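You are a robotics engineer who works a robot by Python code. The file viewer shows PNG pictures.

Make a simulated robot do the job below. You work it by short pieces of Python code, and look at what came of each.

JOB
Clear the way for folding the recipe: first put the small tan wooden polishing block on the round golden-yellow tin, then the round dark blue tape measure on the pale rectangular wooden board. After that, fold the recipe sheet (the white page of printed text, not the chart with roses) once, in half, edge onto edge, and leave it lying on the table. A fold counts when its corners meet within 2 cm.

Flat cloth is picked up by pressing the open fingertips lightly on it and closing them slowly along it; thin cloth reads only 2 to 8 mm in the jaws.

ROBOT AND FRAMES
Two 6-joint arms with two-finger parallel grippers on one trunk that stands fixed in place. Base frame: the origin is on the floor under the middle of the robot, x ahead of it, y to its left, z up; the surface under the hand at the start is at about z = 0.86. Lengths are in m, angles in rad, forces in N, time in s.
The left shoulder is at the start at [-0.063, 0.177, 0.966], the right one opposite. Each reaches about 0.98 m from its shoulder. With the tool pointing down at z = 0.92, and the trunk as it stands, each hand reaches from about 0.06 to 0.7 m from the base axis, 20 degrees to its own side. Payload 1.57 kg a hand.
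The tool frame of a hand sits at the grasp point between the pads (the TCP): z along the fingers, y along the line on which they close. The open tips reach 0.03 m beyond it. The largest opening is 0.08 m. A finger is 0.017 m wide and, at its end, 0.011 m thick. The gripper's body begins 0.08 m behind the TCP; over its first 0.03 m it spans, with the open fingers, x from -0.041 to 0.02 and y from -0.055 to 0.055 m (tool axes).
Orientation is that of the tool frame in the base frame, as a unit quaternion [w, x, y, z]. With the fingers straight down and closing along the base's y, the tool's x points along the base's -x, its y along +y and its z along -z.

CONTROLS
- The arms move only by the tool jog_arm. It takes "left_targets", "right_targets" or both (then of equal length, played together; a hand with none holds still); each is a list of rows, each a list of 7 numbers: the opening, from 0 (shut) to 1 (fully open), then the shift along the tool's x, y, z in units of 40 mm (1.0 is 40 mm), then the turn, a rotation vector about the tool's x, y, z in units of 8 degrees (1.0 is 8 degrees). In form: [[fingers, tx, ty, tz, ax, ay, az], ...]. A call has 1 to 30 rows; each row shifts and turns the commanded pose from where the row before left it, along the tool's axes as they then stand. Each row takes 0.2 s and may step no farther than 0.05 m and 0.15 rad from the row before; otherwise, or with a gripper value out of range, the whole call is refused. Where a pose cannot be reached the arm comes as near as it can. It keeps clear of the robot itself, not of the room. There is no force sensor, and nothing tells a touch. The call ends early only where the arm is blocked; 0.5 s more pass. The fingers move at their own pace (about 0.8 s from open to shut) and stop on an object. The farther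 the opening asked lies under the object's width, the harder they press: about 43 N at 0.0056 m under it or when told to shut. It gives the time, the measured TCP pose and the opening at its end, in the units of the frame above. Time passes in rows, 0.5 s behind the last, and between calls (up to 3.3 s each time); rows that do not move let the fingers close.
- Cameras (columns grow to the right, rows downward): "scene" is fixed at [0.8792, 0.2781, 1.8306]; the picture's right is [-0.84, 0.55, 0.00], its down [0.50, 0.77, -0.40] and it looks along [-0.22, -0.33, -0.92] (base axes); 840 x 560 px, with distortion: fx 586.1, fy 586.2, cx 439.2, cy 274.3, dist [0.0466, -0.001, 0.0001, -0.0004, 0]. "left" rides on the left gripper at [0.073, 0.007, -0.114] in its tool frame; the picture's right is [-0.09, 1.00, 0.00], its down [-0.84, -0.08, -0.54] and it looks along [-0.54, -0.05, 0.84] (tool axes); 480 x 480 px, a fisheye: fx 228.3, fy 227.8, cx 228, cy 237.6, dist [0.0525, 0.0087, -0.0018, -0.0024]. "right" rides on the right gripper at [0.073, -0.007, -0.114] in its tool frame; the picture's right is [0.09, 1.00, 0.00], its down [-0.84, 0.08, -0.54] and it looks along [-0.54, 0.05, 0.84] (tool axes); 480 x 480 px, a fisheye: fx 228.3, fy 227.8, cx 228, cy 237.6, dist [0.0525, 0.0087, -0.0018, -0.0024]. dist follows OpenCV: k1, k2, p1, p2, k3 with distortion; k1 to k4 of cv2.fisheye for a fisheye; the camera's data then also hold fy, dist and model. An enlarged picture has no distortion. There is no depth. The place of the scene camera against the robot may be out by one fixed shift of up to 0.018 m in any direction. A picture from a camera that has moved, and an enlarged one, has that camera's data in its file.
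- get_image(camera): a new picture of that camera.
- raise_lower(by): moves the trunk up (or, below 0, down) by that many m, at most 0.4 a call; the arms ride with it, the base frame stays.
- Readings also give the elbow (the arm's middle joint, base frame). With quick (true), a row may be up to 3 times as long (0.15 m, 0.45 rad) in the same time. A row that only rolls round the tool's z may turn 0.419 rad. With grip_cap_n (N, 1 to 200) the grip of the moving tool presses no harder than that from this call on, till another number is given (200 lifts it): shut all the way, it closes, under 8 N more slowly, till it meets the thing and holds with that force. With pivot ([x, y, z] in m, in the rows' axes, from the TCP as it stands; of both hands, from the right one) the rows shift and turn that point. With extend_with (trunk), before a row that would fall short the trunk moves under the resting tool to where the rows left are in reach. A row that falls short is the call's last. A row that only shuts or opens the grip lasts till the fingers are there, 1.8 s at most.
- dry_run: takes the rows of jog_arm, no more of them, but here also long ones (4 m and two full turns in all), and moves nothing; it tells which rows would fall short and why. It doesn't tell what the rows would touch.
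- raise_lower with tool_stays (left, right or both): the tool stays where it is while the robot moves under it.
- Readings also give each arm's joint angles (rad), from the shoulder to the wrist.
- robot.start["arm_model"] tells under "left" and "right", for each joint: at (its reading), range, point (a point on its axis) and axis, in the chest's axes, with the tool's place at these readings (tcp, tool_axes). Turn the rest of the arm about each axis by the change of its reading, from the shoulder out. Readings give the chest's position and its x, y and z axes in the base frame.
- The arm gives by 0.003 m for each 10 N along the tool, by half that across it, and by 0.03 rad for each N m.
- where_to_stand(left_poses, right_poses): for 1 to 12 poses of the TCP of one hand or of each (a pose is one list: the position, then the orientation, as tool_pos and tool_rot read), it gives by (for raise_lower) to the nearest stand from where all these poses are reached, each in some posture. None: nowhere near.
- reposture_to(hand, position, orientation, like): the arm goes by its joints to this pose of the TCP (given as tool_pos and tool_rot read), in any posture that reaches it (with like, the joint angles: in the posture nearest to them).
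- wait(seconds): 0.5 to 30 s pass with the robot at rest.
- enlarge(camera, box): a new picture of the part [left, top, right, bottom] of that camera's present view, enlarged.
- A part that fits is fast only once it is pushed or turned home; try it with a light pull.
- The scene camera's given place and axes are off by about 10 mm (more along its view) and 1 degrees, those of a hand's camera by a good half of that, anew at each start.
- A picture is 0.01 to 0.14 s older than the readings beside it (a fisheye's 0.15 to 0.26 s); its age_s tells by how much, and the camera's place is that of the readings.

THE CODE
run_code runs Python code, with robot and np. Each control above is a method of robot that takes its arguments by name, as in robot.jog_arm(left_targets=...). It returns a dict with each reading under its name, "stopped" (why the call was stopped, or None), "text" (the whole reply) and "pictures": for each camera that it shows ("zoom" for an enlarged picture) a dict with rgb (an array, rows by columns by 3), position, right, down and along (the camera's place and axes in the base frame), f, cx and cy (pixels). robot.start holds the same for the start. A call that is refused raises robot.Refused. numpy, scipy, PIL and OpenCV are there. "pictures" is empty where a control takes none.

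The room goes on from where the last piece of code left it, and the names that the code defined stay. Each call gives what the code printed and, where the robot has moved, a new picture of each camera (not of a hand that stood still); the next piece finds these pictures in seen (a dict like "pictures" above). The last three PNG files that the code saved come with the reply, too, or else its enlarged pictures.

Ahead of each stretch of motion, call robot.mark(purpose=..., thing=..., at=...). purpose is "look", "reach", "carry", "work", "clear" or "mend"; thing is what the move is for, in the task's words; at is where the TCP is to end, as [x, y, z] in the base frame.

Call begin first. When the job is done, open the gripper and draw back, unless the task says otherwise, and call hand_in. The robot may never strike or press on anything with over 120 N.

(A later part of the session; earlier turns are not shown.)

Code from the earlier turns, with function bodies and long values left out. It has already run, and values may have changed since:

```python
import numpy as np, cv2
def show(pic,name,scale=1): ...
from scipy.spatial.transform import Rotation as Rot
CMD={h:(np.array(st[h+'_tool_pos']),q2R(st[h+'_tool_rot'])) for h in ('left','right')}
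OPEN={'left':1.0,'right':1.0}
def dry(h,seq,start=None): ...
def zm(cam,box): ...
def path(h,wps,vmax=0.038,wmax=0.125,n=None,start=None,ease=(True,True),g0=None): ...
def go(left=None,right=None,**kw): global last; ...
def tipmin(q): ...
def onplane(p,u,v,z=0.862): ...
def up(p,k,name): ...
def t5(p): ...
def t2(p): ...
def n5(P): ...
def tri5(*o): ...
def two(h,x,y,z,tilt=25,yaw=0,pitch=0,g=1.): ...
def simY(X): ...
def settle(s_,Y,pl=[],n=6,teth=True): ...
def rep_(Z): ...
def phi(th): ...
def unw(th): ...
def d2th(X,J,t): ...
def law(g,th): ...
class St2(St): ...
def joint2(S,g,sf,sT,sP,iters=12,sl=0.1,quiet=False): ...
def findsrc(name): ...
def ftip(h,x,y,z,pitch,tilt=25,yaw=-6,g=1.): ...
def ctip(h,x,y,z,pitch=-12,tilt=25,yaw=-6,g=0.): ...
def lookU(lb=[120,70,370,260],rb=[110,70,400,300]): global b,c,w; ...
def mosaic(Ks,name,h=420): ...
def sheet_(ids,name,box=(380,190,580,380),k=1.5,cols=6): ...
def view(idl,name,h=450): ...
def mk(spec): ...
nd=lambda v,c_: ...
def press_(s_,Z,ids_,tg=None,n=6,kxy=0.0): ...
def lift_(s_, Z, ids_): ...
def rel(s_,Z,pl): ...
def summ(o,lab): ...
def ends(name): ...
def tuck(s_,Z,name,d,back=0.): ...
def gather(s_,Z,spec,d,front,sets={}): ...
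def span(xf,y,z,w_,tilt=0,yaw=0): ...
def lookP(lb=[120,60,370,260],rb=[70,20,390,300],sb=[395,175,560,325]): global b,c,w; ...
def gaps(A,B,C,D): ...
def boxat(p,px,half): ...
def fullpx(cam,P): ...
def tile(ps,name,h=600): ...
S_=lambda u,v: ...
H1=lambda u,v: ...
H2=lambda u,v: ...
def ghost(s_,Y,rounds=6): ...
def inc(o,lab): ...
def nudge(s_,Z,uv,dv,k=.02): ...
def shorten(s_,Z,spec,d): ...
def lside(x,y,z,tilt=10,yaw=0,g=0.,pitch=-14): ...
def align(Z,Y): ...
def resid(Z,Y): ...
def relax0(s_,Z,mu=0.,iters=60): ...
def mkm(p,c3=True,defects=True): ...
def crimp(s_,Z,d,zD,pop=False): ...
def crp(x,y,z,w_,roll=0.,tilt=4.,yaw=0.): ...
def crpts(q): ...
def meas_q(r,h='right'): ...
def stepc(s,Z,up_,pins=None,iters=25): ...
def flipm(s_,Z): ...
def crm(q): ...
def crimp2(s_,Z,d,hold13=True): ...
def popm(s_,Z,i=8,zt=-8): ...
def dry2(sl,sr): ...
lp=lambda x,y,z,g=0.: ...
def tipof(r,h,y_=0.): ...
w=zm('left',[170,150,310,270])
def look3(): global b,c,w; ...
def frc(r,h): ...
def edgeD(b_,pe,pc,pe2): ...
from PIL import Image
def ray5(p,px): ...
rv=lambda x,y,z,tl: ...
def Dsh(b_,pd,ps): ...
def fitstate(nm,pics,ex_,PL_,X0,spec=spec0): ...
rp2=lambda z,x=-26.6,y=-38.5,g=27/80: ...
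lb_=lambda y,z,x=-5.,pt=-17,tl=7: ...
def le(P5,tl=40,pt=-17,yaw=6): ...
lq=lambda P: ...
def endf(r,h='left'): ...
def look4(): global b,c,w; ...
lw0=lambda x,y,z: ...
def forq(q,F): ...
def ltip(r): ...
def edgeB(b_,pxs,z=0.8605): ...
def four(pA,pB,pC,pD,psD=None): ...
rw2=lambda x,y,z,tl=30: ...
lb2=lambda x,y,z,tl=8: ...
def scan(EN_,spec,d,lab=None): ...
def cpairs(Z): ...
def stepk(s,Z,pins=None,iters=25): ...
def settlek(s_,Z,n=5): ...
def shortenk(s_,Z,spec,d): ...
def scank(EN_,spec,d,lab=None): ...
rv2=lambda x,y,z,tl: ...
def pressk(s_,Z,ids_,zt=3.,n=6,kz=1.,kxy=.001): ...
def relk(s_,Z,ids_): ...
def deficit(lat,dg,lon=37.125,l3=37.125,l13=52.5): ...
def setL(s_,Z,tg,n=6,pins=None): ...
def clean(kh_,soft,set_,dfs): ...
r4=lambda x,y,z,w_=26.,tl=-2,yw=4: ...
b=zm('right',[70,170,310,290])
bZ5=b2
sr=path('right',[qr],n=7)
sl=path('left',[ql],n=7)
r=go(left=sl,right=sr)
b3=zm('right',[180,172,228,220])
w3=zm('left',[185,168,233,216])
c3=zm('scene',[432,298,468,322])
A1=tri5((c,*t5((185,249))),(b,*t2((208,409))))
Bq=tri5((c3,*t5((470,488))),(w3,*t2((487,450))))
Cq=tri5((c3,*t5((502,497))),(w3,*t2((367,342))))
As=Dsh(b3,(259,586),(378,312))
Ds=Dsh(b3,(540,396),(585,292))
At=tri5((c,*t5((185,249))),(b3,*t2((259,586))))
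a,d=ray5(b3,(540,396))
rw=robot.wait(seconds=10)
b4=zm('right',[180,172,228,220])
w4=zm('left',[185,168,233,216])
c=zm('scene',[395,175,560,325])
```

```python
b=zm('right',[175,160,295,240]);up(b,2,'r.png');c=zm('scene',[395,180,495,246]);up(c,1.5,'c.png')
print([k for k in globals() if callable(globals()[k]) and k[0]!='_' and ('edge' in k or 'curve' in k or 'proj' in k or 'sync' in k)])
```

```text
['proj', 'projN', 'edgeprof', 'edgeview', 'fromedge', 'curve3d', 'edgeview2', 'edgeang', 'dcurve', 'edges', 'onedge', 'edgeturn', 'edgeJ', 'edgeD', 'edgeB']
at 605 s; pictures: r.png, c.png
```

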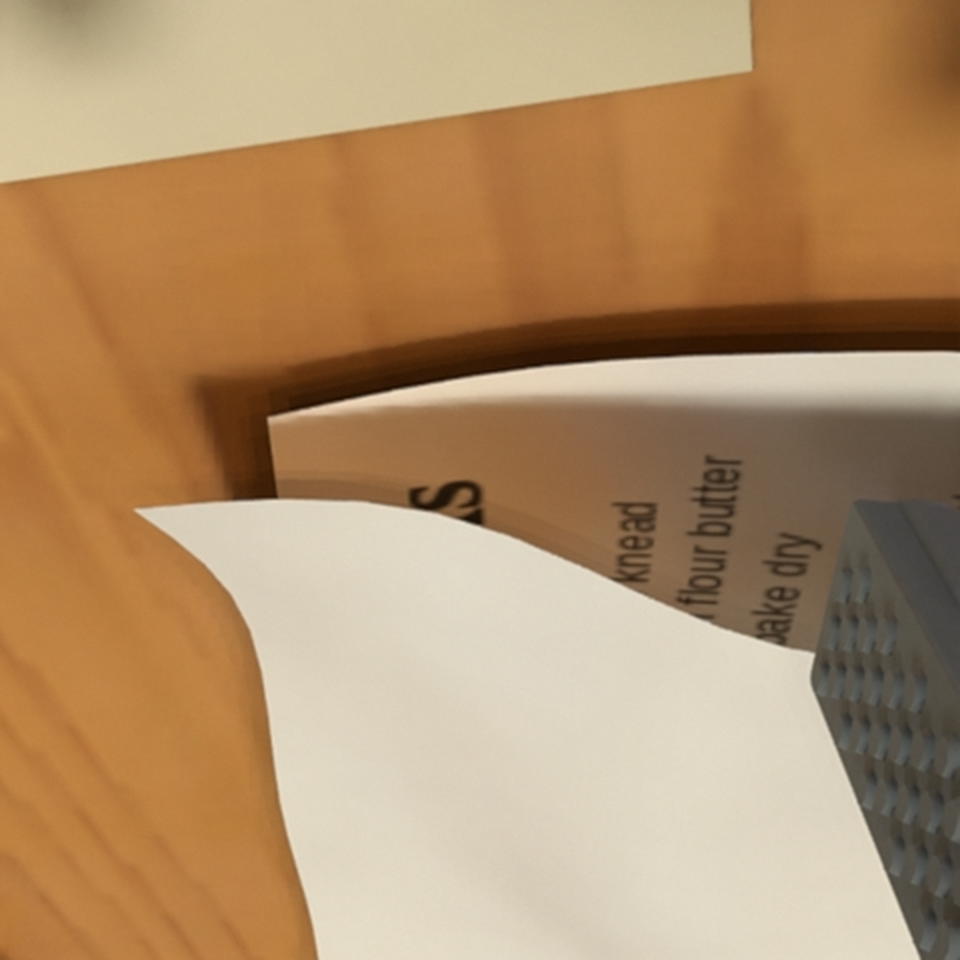

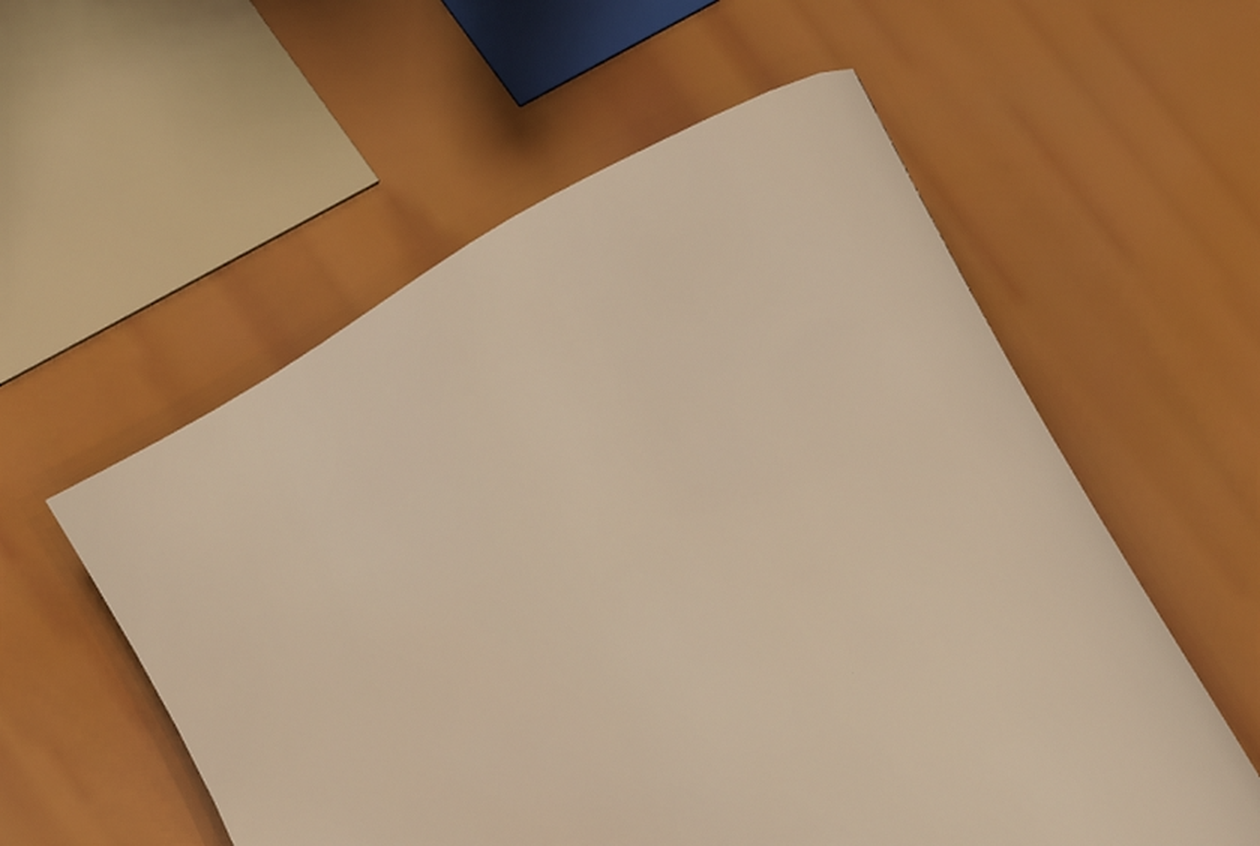

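```python
sc_=np.array([(46,500),(130,456),(210,413),(290,362),(370,310),(470,243),(550,196),(650,147),(770,90)],float)
from scipy.interpolate import interp1d
f_=interp1d(sc_[:,0],sc_[:,1])
for px in [(134,510),(200,503),(280,498),(360,503),(440,515),(520,538),(600,572),(680,610),(760,641),(812,651)]:
    best=None
    for u in np.arange(46,770,2.):
        P,e=tri5((c,*t5((u,float(f_(u))))),(b,*t2(px)))
        if best is None or e.sum()<best[1]: best=(P,e.sum(),u)
    print(px,best[0].round(1),round(best[1],2),best[2])
print('card',tri5((c,*t5((378,182))),(b,*t2((752,71)))))
print('A',tri5((c,*t5((46,500))),(b,*t2((134,510)))),Dsh(b,(134,510),(190,376)),'D',Dsh(b,(268,417),(290,366)))
```

```text
Traceback (most recent call last):
  File "code780", line 7, in <module>
    P,e=tri5((c,*t5((u,float(f_(u))))),(b,*t2(px)))
                 ~~^^^^^^^^^^^^^^^^^^
  File "code570", line 2, in t5
    def t5(p): return S5([p])[0]
                      ~~^^^^^
  File "code542", line 2, in <lambda>
    KA=(c,b,w);S5=lambda l:sc_(l,1.5)
                           ~~~^^^^^^^
TypeError: 'numpy.ndarray' object is not callable
at 605 s; pictures: none, as the robot has not moved
```

```python
def sc_(l,k): return (np.array(l,float)+0.5)/k-0.5
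print(t5((100,100)),t2((100,100)))
for px in [(134,510),(200,503),(280,498),(360,503),(440,515),(520,538),(600,572),(680,610),(760,641),(812,651)]:
    best=None
    for u in np.arange(46,770,2.):
        P,e=tri5((c,*t5((u,float(f_(u))))),(b,*t2(px)))
        if best is None or e.sum()<best[1]: best=(P,e.sum(),u)
    print(px,best[0].round(1),round(best[1],2),best[2])
print('card',tri5((c,*t5((378,182))),(b,*t2((752,71)))))
print('A',tri5((c,*t5((46,500))),(b,*t2((134,510)))),Dsh(b,(134,510),(190,376)),'D',Dsh(b,(268,417),(290,366)))
```

```text
[66.5 66.5] [49.8 49.8]
(134, 510) [  27.4 -172.6   21.9] 1.0 46.0
(200, 503) [  20.2 -175.1   21.6] 0.2 88.0
(280, 498) [  10.9 -178.4   21.9] 0.0 148.0
(360, 503) [   1.8 -181.1   23.3] 0.2 206.0
(440, 515) [  -7.3 -184.    26. ] 0.0 264.0
(520, 538) [ -16.2 -186.2   29.6] 0.2 320.0
(600, 572) [ -24.9 -187.9   34.4] 0.2 376.0
(680, 610) [ -33.5 -189.5   39.5] 0.2 432.0
(760, 641) [ -41.8 -191.2   43.6] 0.2 486.0
(812, 651) [ -47.1 -192.6   45.2] 0.2 520.0
card (array([ -31.5, -229. ,   -0. ]), array([0.4, 0.4]))
A (array([  27.4, -172.6,   21.9]), array([0.5, 0.5])) (array([  27.6, -176.4,   25. ]), array([-0.7,  0.2])) D (array([  13.3, -178.7,    9.9]), array([ 0.1, -0.1]))
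at 605 s; pictures: none, as the robot has not moved
```

```python
for h,s_ in (('left',sl),('right',sr)):
    P,R,g=meas_q(rw,h);print(h,(P-s_[5][0])*1000,np.degrees(Rot.from_matrix(R@s_[5][1].T).as_rotvec()))
CMD['right']=(np.array(sr[5][0]),sr[5][1]);OPEN['right']=sr[5][2]
P,R,g=meas_q(rw,'left');CMD['left']=(P,R);OPEN['left']=sl[5][2]
uE=np.array([np.cos(np.radians(18)),np.sin(np.radians(18))]);vE=np.array([uE[1],-uE[0]])
def ra(s,o,z,w_=32,pt=0.7,tl=0):
    p=np.array([9.8,-178.4])+s*uE+o*vE
    return two('right',p[0],p[1],z,tl,18,pt,w_/80)
sq=path('right',[ra(0,14,44,40,tl=6),ra(0,7.5,29)],n=10)
print(dry('right',sq+path('right',[ra(4,10,-16),ra(10,10,-16,20)],start=sq[-1][:2],g0=.4,n=8))['text'][:300])
for q in sq[-4:]: print(tipmin(*q) if False else n5(q[0]+q[1]@[0.0085,0,0.03]))
```

```text
left [-3.3 -3.7 -6.2] [ 0.1  0.1 -0.5]
right [ 1.4  0.2 -0.2] [ 0.2  0.1 -0.1]
every row is in reach
[  14.2 -192.    44.3]
[  13.1 -188.4   37.6]
[  12.5 -186.5   31.9]
[  12.1 -185.5   29. ]
at 605 s; pictures: scene
```

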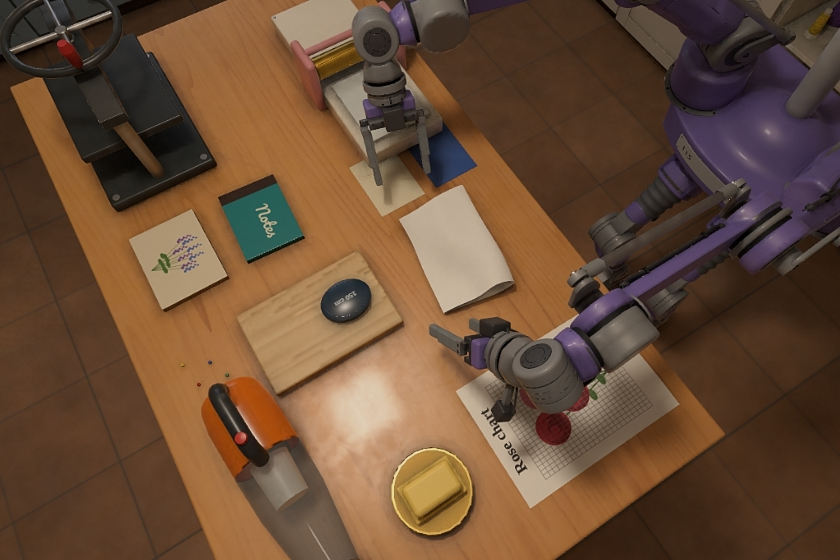

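```python
sq=path('right',[ra(0,16,48,34,tl=6),ra(0,7.5,29)],n=11)
robot.mark(purpose='mend',thing='recipe sheet',at=[float(v) for v in sq[-1][0]])
r=go(right=sq);print(tipof(r,'right'),meas_q(r,'right')[2]*80)
b=zm('right',[150,150,310,270]);up(b,2,'r.png');c=zm('scene',[385,190,470,246]);up(c,1.5,'c.png');w=zm('left',[150,160,290,290]);up(w,2,'l.png')
```

```text
left [0.7 0.1 0.9] err mm [0.1 0.1 0. ] rot deg [-0.2  0.1 -0.1] w 0.0605
right [ 0.7 -0.2  0.9] err mm [ 0.7  1.2 -0.1] rot deg [ 0.3  0.3 -0. ] w 0.0325
stopped: None clock 609.4 chest [-0.0906, -0.0006, 0.9708]
[  12.1 -184.    28.9] 32.5
at 612 s; pictures: scene, right, r.png, c.png, l.png
```

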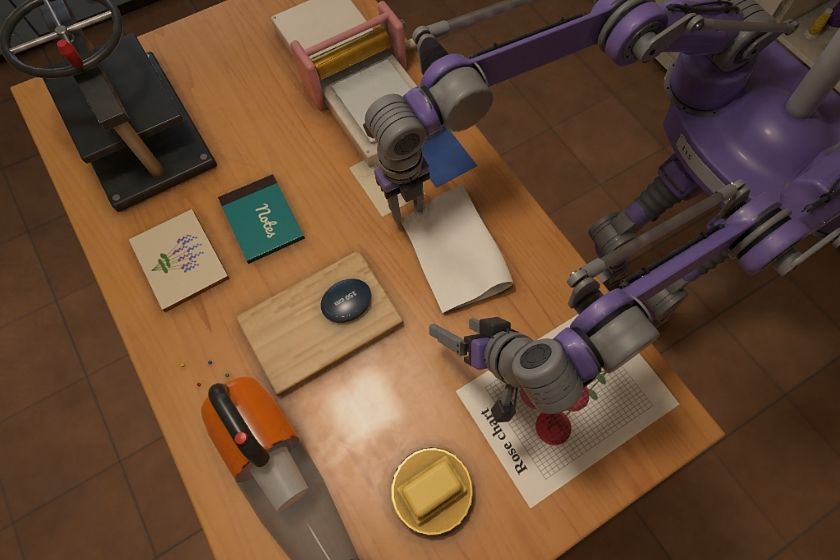

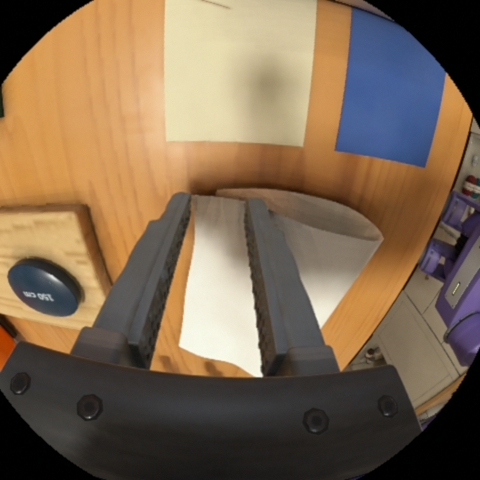

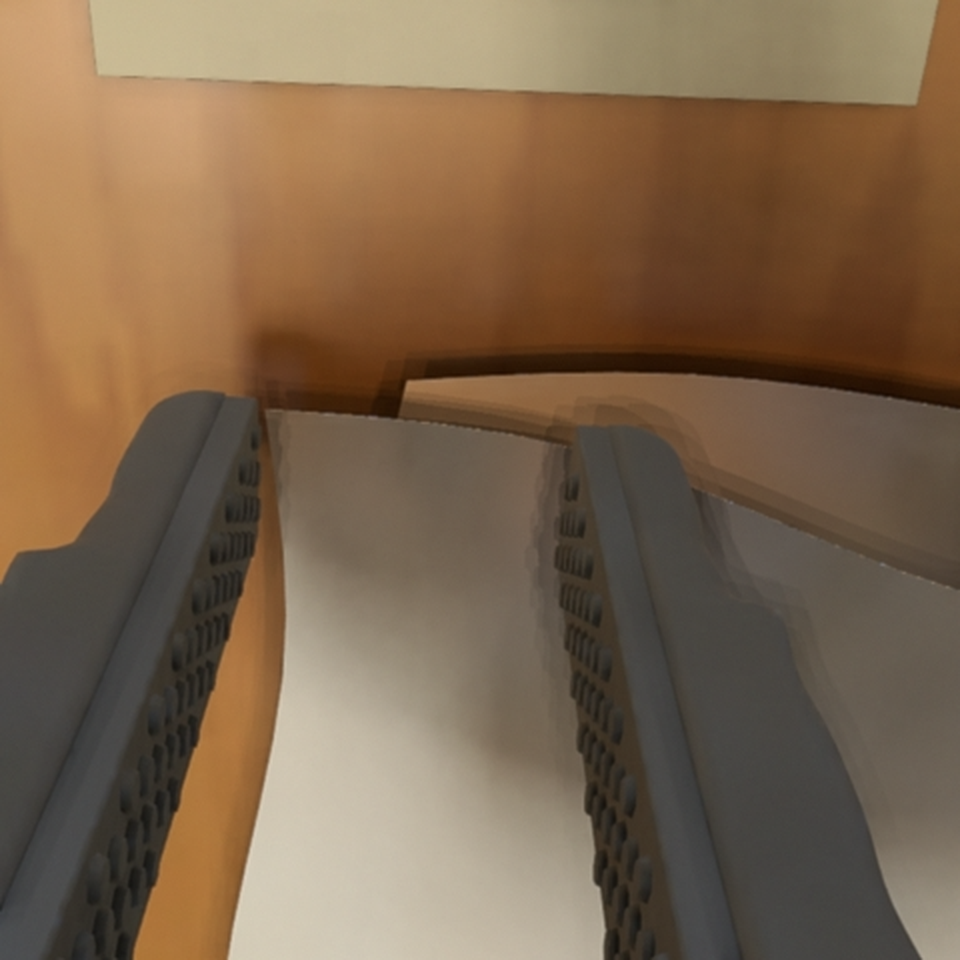

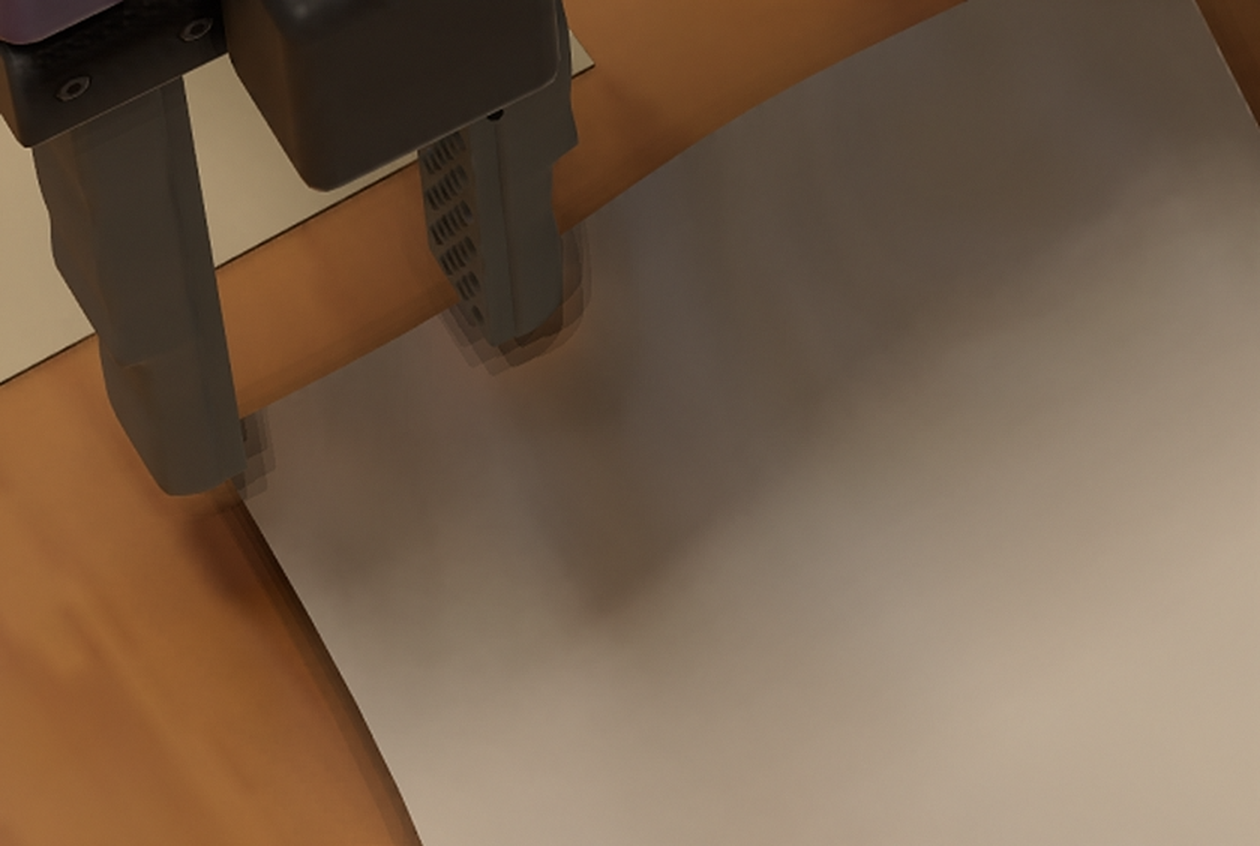

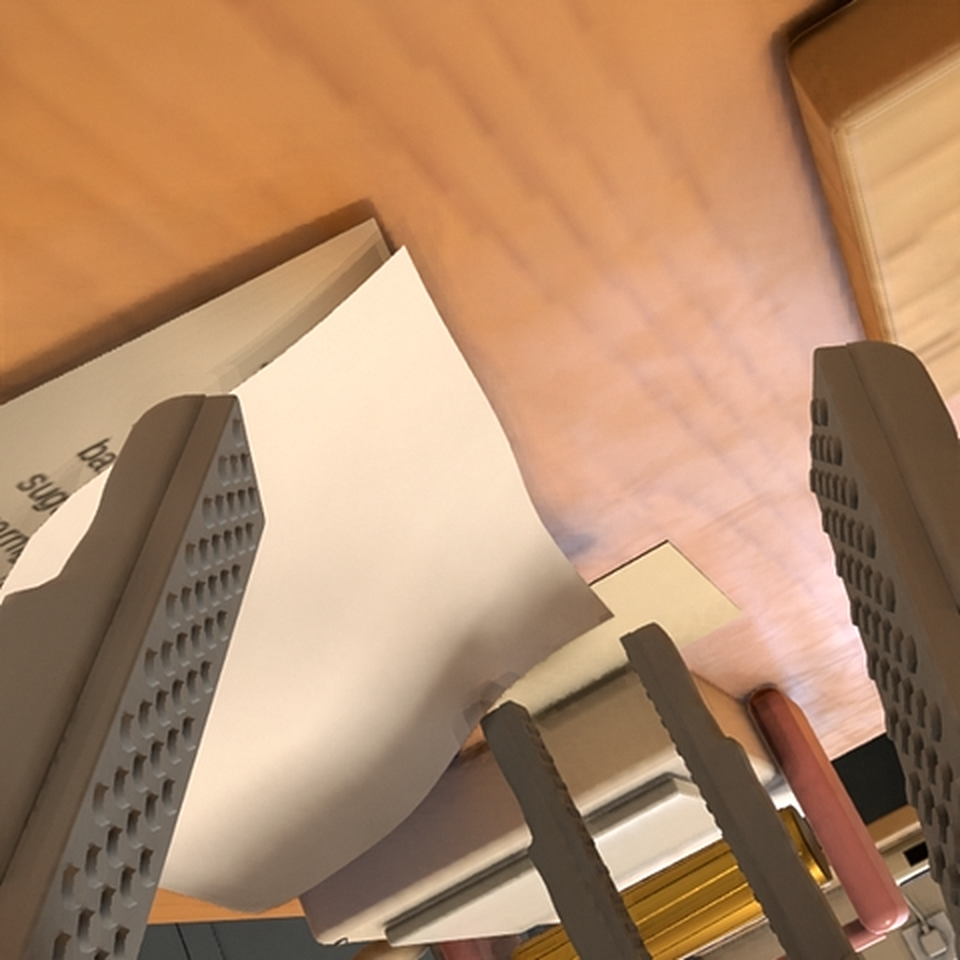

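```python
def rel(P5):
    P,R,g=meas_q(last,'right');t=n5(P+R@[0.0085,0,0.03]);d=P5-t;return np.array([d[:2]@uE,-d[:2]@vE,d[2]])
Aq=tri5((w,*t2((613,618))),(b,*t2((264,409))));print('A',Aq,rel(Aq[0]))
for z in (20,22,24): a,d=ray5(b,(264,409));print(z,rel(a+z*d))
for px in ((259,399),(578,427)):
    a,d=ray5(b,px);print('tip',px,rel(a+28.9*d))
a,d=ray5(b,(406,380));print('D',rel(a+9*d),a+9*d)
a,d=ray5(w,(621,637));k=(-176+8-a[1])/d[1];print('left-cam front tip',rel(a+k*d))
a,d=ray5(w,(613,618));k=(-173-a[1])/d[1];print('left-cam A',rel(a+k*d))
```

```text
A (array([  26.9, -173.7,   19.4]), array([1.1, 1.1])) [17.3  5.2 -9.5]
20 [18.3  4.9 -8.9]
22 [18.1  4.1 -6.9]
24 [17.9  3.2 -4.9]
tip (259, 399) [17.9  0.2  0. ]
tip (578, 427) [-15.5   0.5   0. ]
D [  2.7   4.3 -19.9] [  13.3 -179.1    9. ]
left-cam front tip [16.5 11.5 -2.1]
left-cam A [16.3  6.3 -9.3]
at 612 s; pictures: none, as the robot has not moved
```

```python
sq=path('right',[ra(-2.8,10.5,26),ra(-2.8,11.5,20),ra(-1.5,12.5,13)],n=8)
robot.mark(purpose='mend',thing='recipe sheet',at=[float(v) for v in sq[-1][0]])
r=go(right=sq);print(tipof(r,'right'),meas_q(r,'right')[2]*80)
def lookA():
    global b,c,w
    b=zm('right',[150,150,310,270]);up(b,2,'r.png');c=zm('scene',[385,190,470,246]);up(c,1.5,'c.png');w=zm('left',[190,200,270,280]);up(w,2,'l.png')
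lookA()
```

```text
left [0.7 0.1 0.9] err mm [0.  0.  0.1] rot deg [-0.2  0.1 -0.1] w 0.0605
right [ 0.6 -0.2  0.9] err mm [1.2 1.  2.6] rot deg [ 0.3  0.3 -0. ] w 0.0325
stopped: None clock 614.0 chest [-0.0907, -0.0006, 0.9708]
[  12.8 -189.3   15.6] 32.5
at 614 s; pictures: scene, right, r.png, c.png, l.png
```

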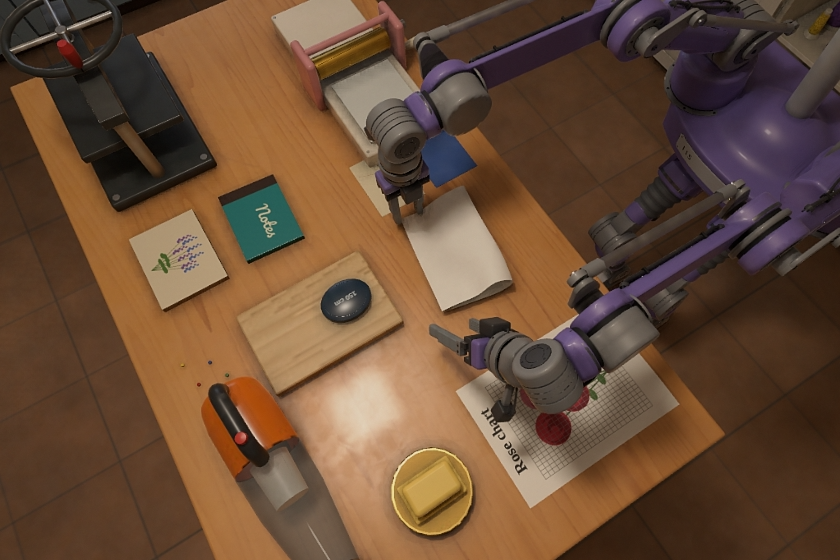

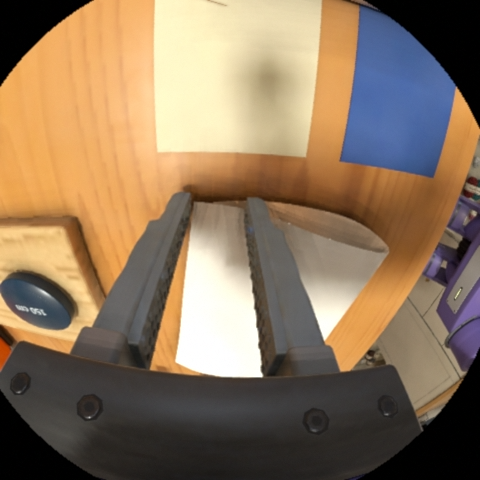

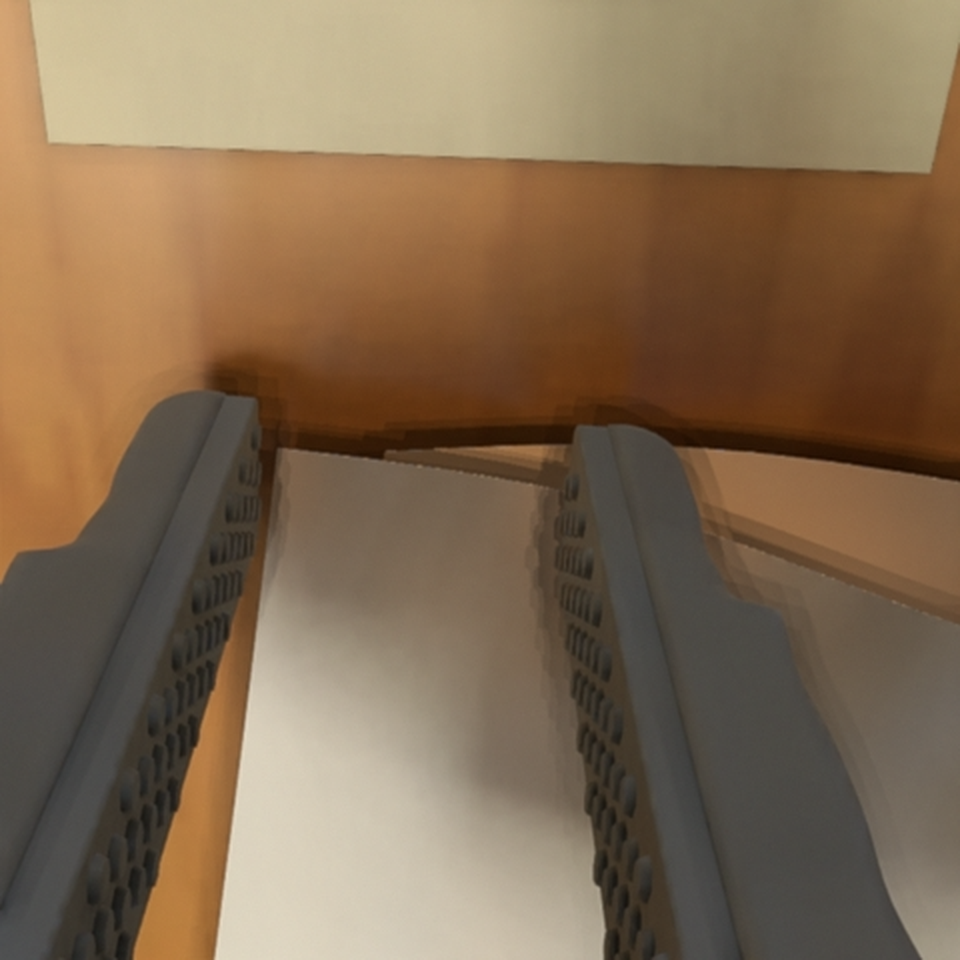

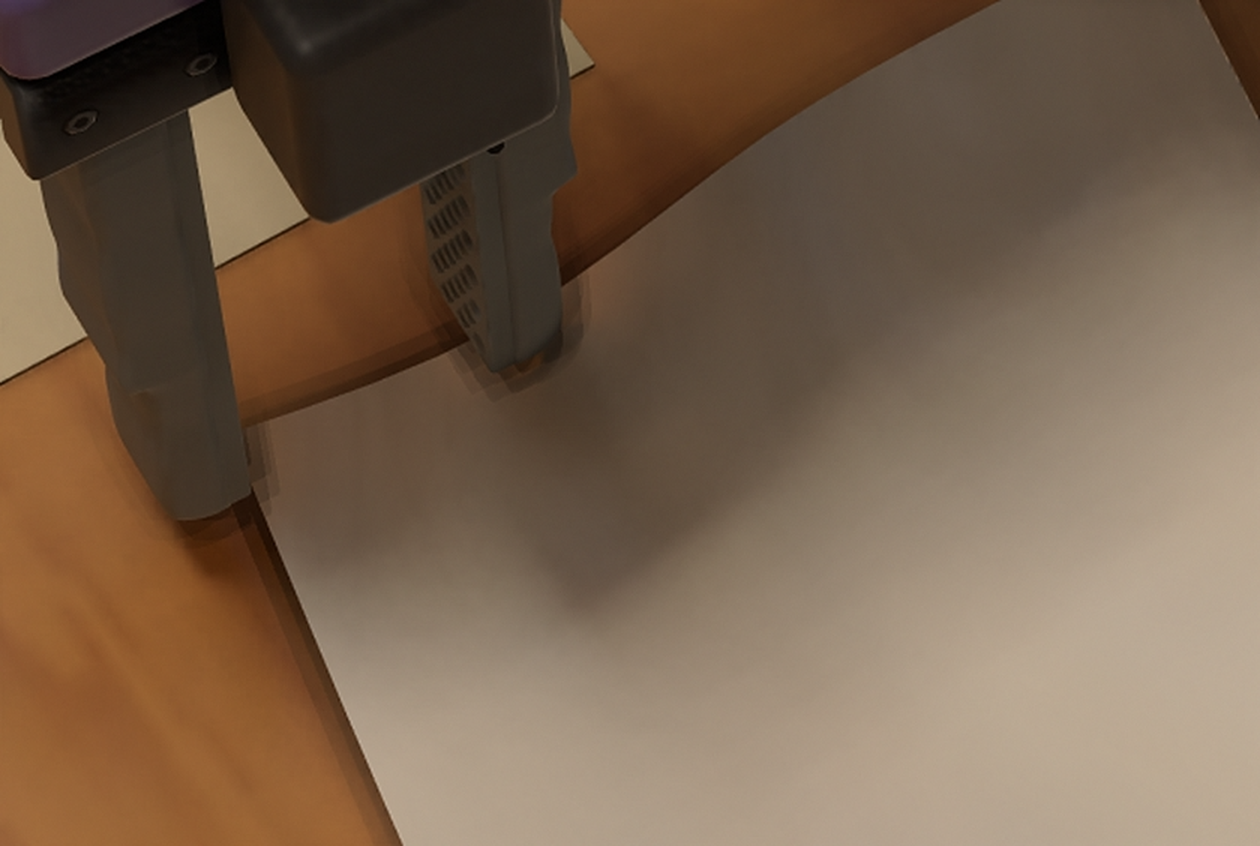

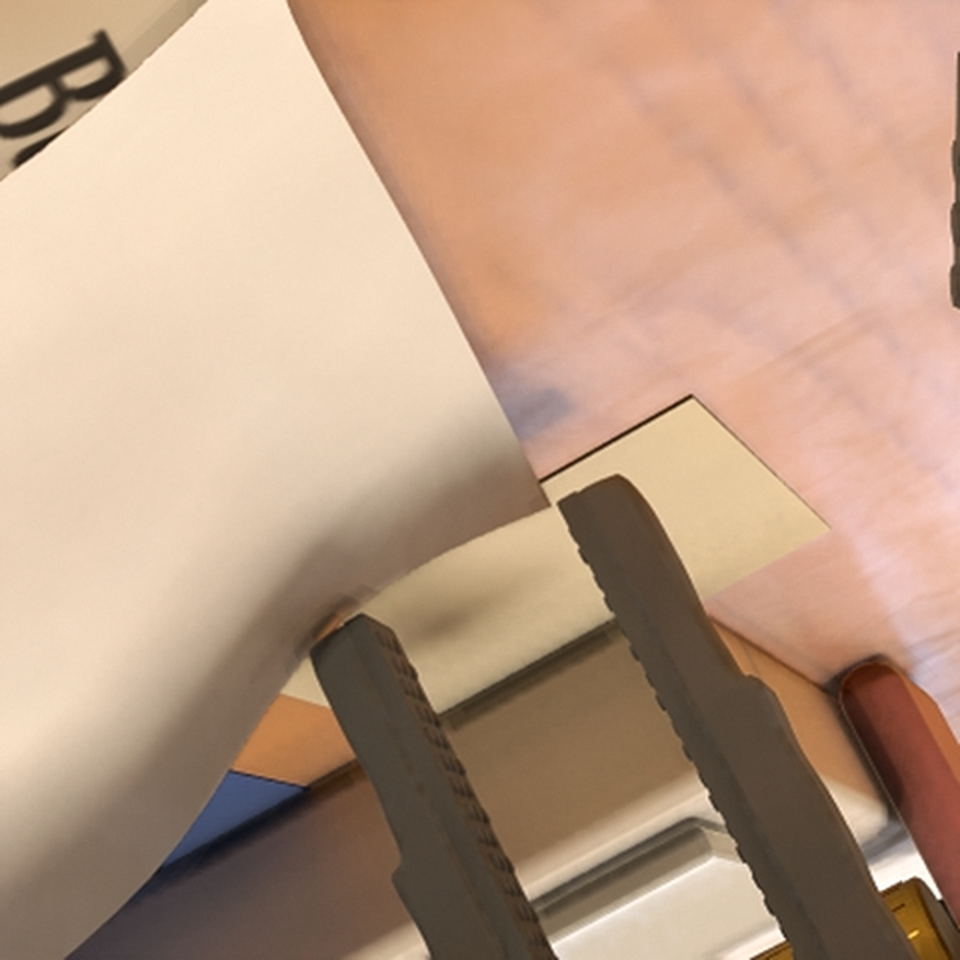

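```python
a,d=ray5(w,(553,507));a2,d2=ray5(b,(276,448));Aq=tri5((w,*t2((553,507))),(b,*t2((276,448))));print(Aq,rel(Aq[0]))
a,d=ray5(w,(558,500));t=tipof(last,'right');k=(t[1]+5+16-a[1])/d[1];print('tip by left cam',rel(a+k*d))
sq=[ra(-1,12.5,14,28),ra(-0.5,12.5,14,28),ra(-0.5,12.5,13,28)]
sq+=path('right',[ra(0.5,12.5,7,28),ra(0.5,12.5,-4,28)],n=7,start=sq[-1][:2],g0=28/80)
robot.mark(purpose='mend',thing='recipe sheet',at=[float(v) for v in sq[-1][0]])
r=go(right=sq);print(frc(r,'right'),tipof(r,'right'),meas_q(r,'right')[2]*80)
lookA()
```

```text
(array([  24.6, -177.5,   11.4]), array([1.4, 1.4])) [14.9  7.6 -4.2]
tip by left cam [15.7 17.  -2.1]
left [0.7 0.1 0.9] err mm [-0.3  0.2  0.3] rot deg [-0.1  0.1 -0. ] w 0.0605
right [ 0.7 -0.2  0.9] err mm [0.3 1.3 4.3] rot deg [0.2 0.3 0.1] w 0.0281
stopped: None clock 616.3 chest [-0.091, -0.0005, 0.9708]
[-1.1  8.6 14.3] [  13.8 -188.8    0.3] 28.1
at 617 s; pictures: scene, right, r.png, c.png, l.png
```

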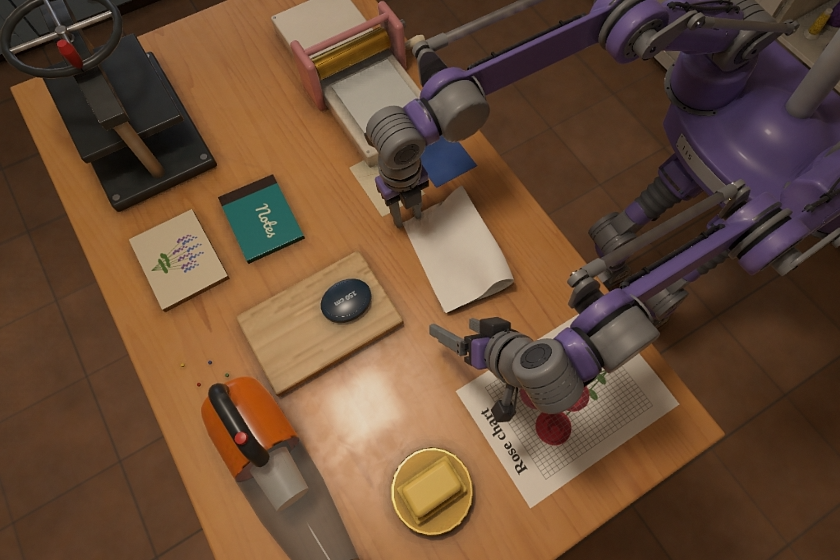

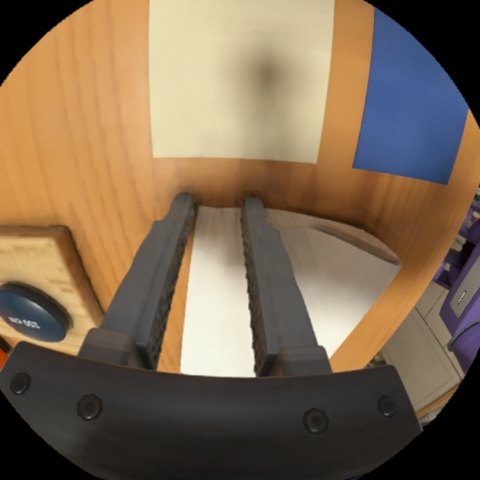

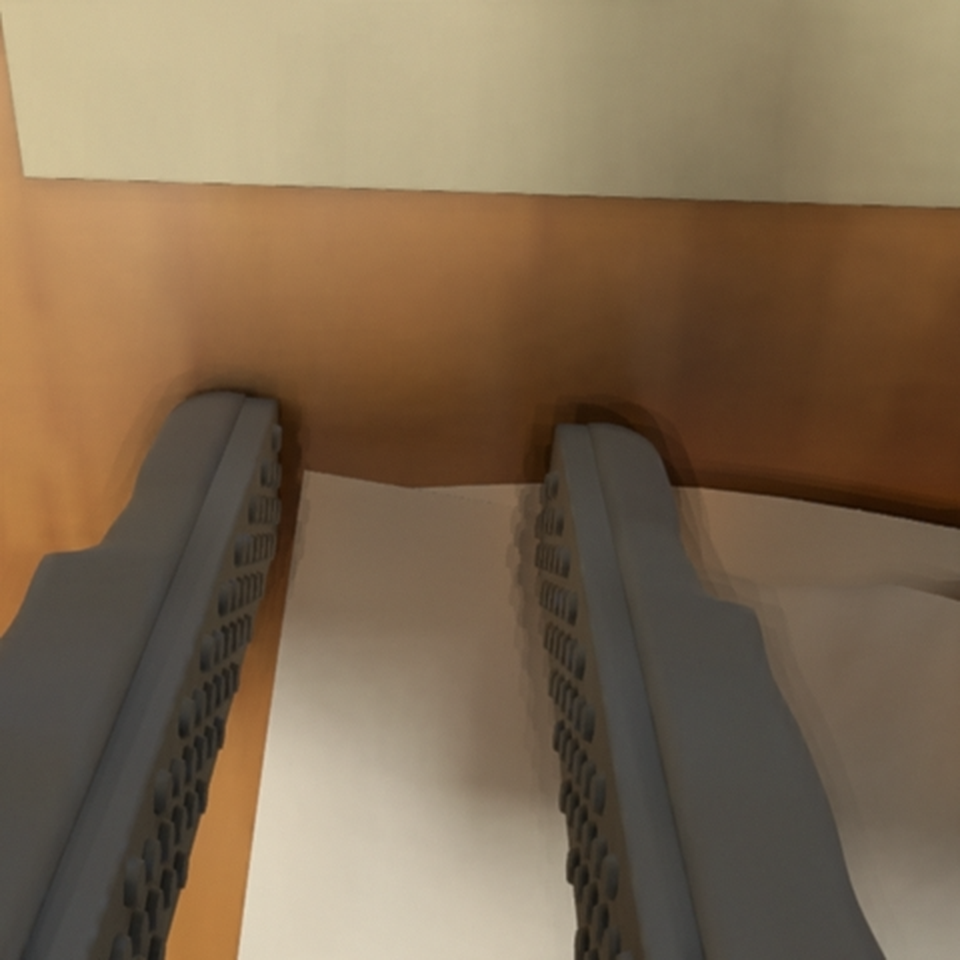

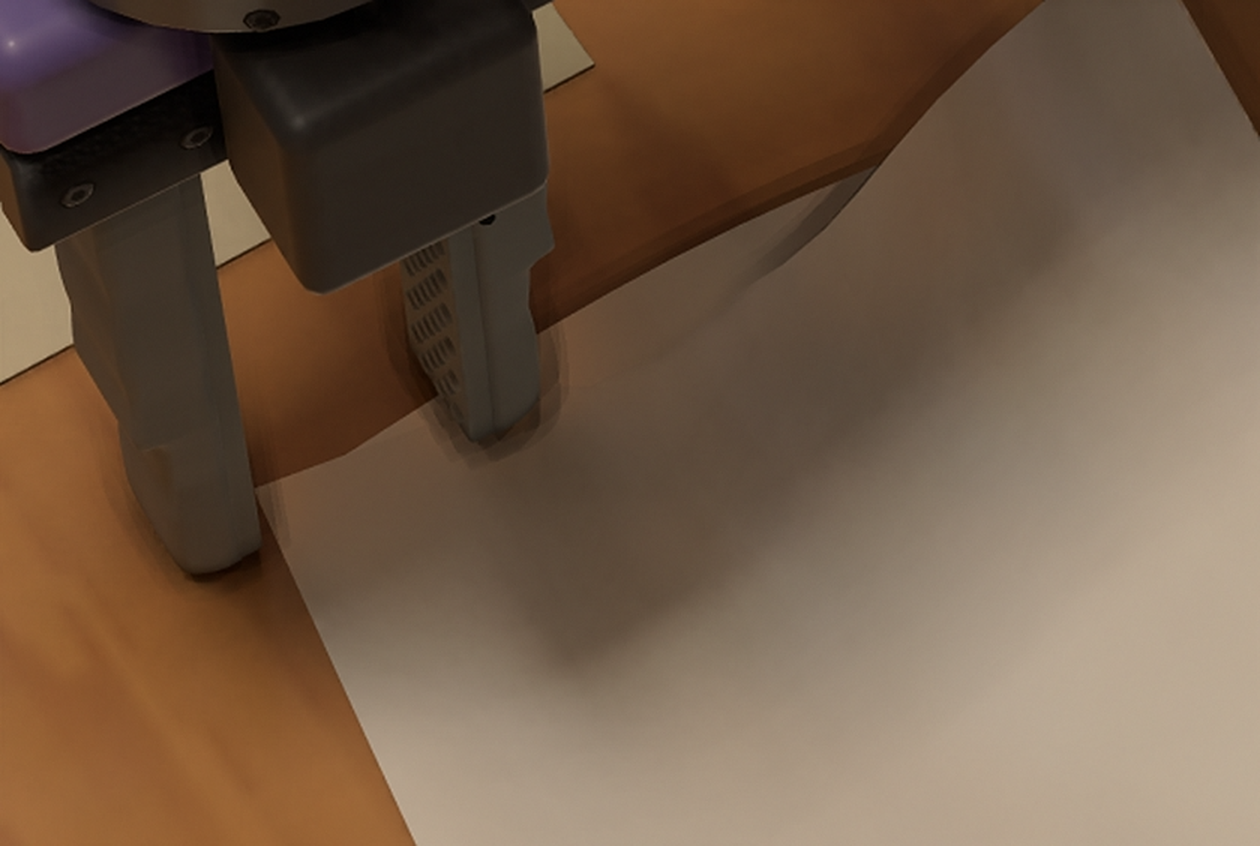

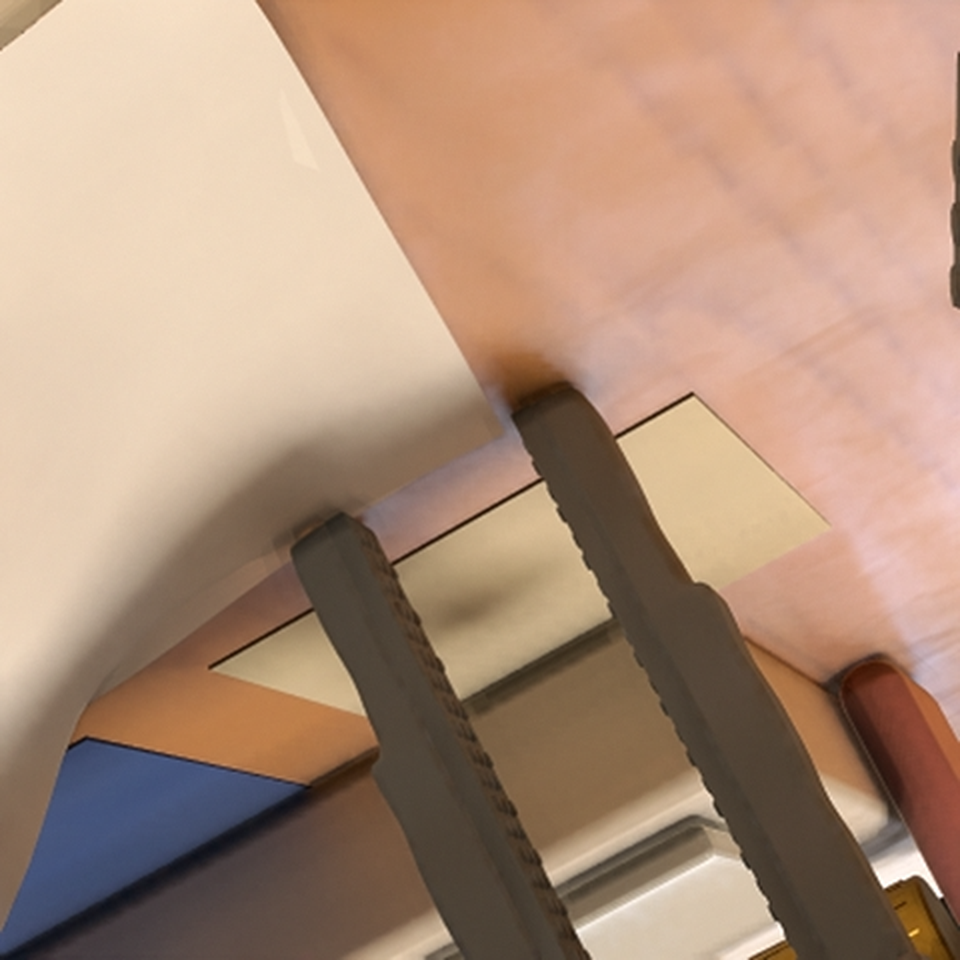

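```python
for nm,px in (('A',(304,471)),('e1',(410,488)),('e2',(525,504)),('low',(530,483)),('low2',(690,486)),('fr',(280,400)),('re',(557,423))):
    a,d=ray5(b,px);P=a+0.3*d;print(nm,P.round(1),rel(P).round(1))
for nm,px in (('A',(255,488)),('e1',(345,455)),('e2',(660,358)),('fe',(412,845))):
    print('scene',nm,n5(onplane(c,*t5(px),0.8615)))
bb=zm('right',[190,190,250,225]);up(bb,2,'r.png')
x=np.array(Image.open('r.png') if False else bb['rgb']).astype(float);x=np.clip((x-60)*3,0,255).astype(np.uint8);show(np.array(Image.fromarray(x).resize((960,960))),'r.png')
```

```text
A [  23.2 -177.5    0.3] [12.4  7.8  0. ]
e1 [  11.9 -180.     0.3] [1. 9. 0.]
e2 [  -0.4 -183.     0.3] [-11.7   9.9   0. ]
low [   0.1 -185.5    0.3] [-12.    7.4   0. ]
low2 [ -16.2 -191.8    0.3] [-29.4   6.4   0. ]
fr [  28.1 -184.1    0.3] [15.1 -0.   0. ]
re [   0.4 -192.9    0.3] [-14.    0.3   0. ]
scene A [  21.  -176.4    0.5]
scene e1 [   9.1 -178.8    0.5]
scene e2 [ -32.4 -184.9    0.5]
scene fe [  10.3 -123.4    0.5]
at 617 s; pictures: r.png
```

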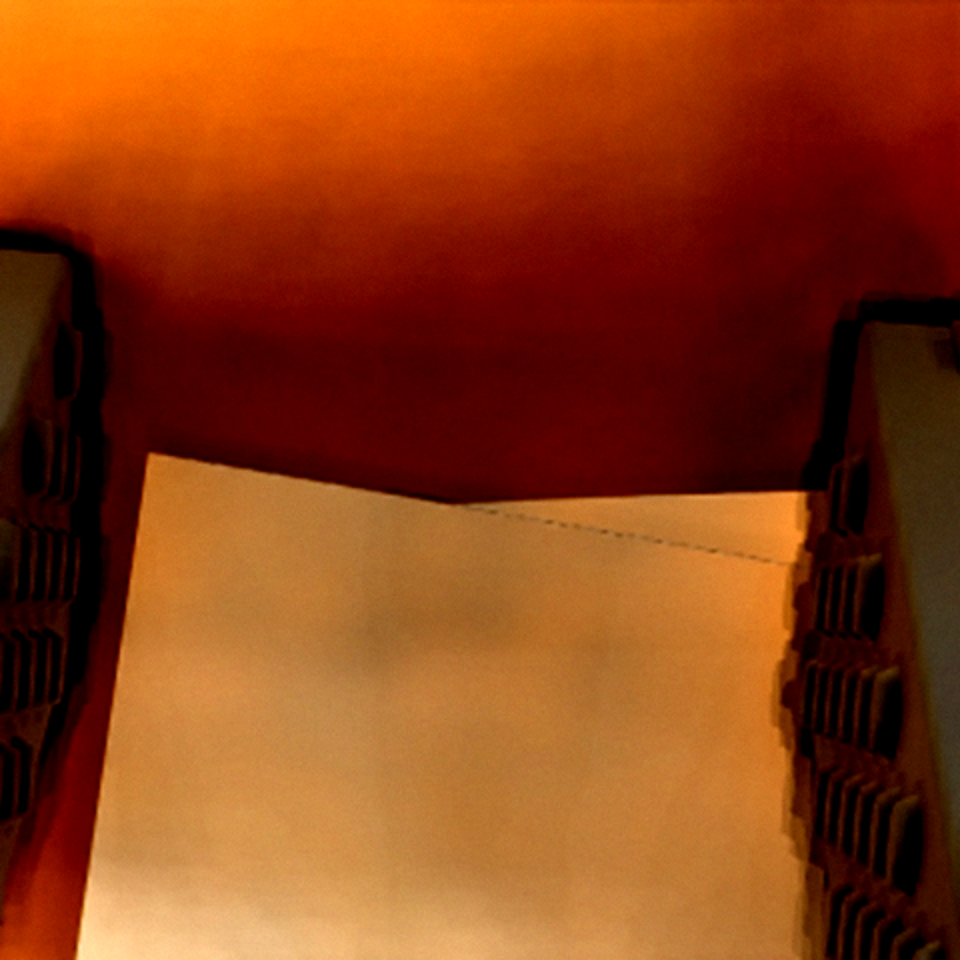

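```python
uE=np.array([np.cos(np.radians(13)),np.sin(np.radians(13))]);vE=np.array([uE[1],-uE[0]]);Ac=np.array([23.0,-179.0])
def rb_(sf,z,w_=32,o=8,pt=0.7,tl=0):
    "sf: inner face of the front finger relative to the flat corner"
    p=Ac+(sf-w_/2)*uE+o*vE
    return two('right',p[0],p[1],z,tl,13,pt,w_/80)
def ra0(z):
    return two('right',14.1,-190.1,z,0,18,0.7,28/80)
sq=[ra0(0),ra0(3),rb_(1,4,32,8.5),rb_(-2,4.5,32),rb_(-4,4,32),rb_(-4,3,32),rb_(-4,0,32),rb_(-4,-3,32),rb_(-4,-4,32)]
robot.mark(purpose='mend',thing='recipe sheet',at=[float(v) for v in sq[-1][0]])
r=go(right=sq);print(frc(r,'right'),tipof(r,'right'),meas_q(r,'right')[2]*80)
lookA()
```

```text
left [0.7 0.1 0.9] err mm [-0.2  0.2  0.3] rot deg [-0.1  0.1 -0. ] w 0.0605
right [ 0.6 -0.2  0.9] err mm [0.1 1.3 2.7] rot deg [0.1 0.3 0.2] w 0.0324
stopped: None clock 618.6 chest [-0.0909, -0.0005, 0.9708]
[-2.2  8.3  9. ] [   4.9 -190.    -1.3] 32.4
at 619 s; pictures: scene, right, r.png, c.png, l.png
```

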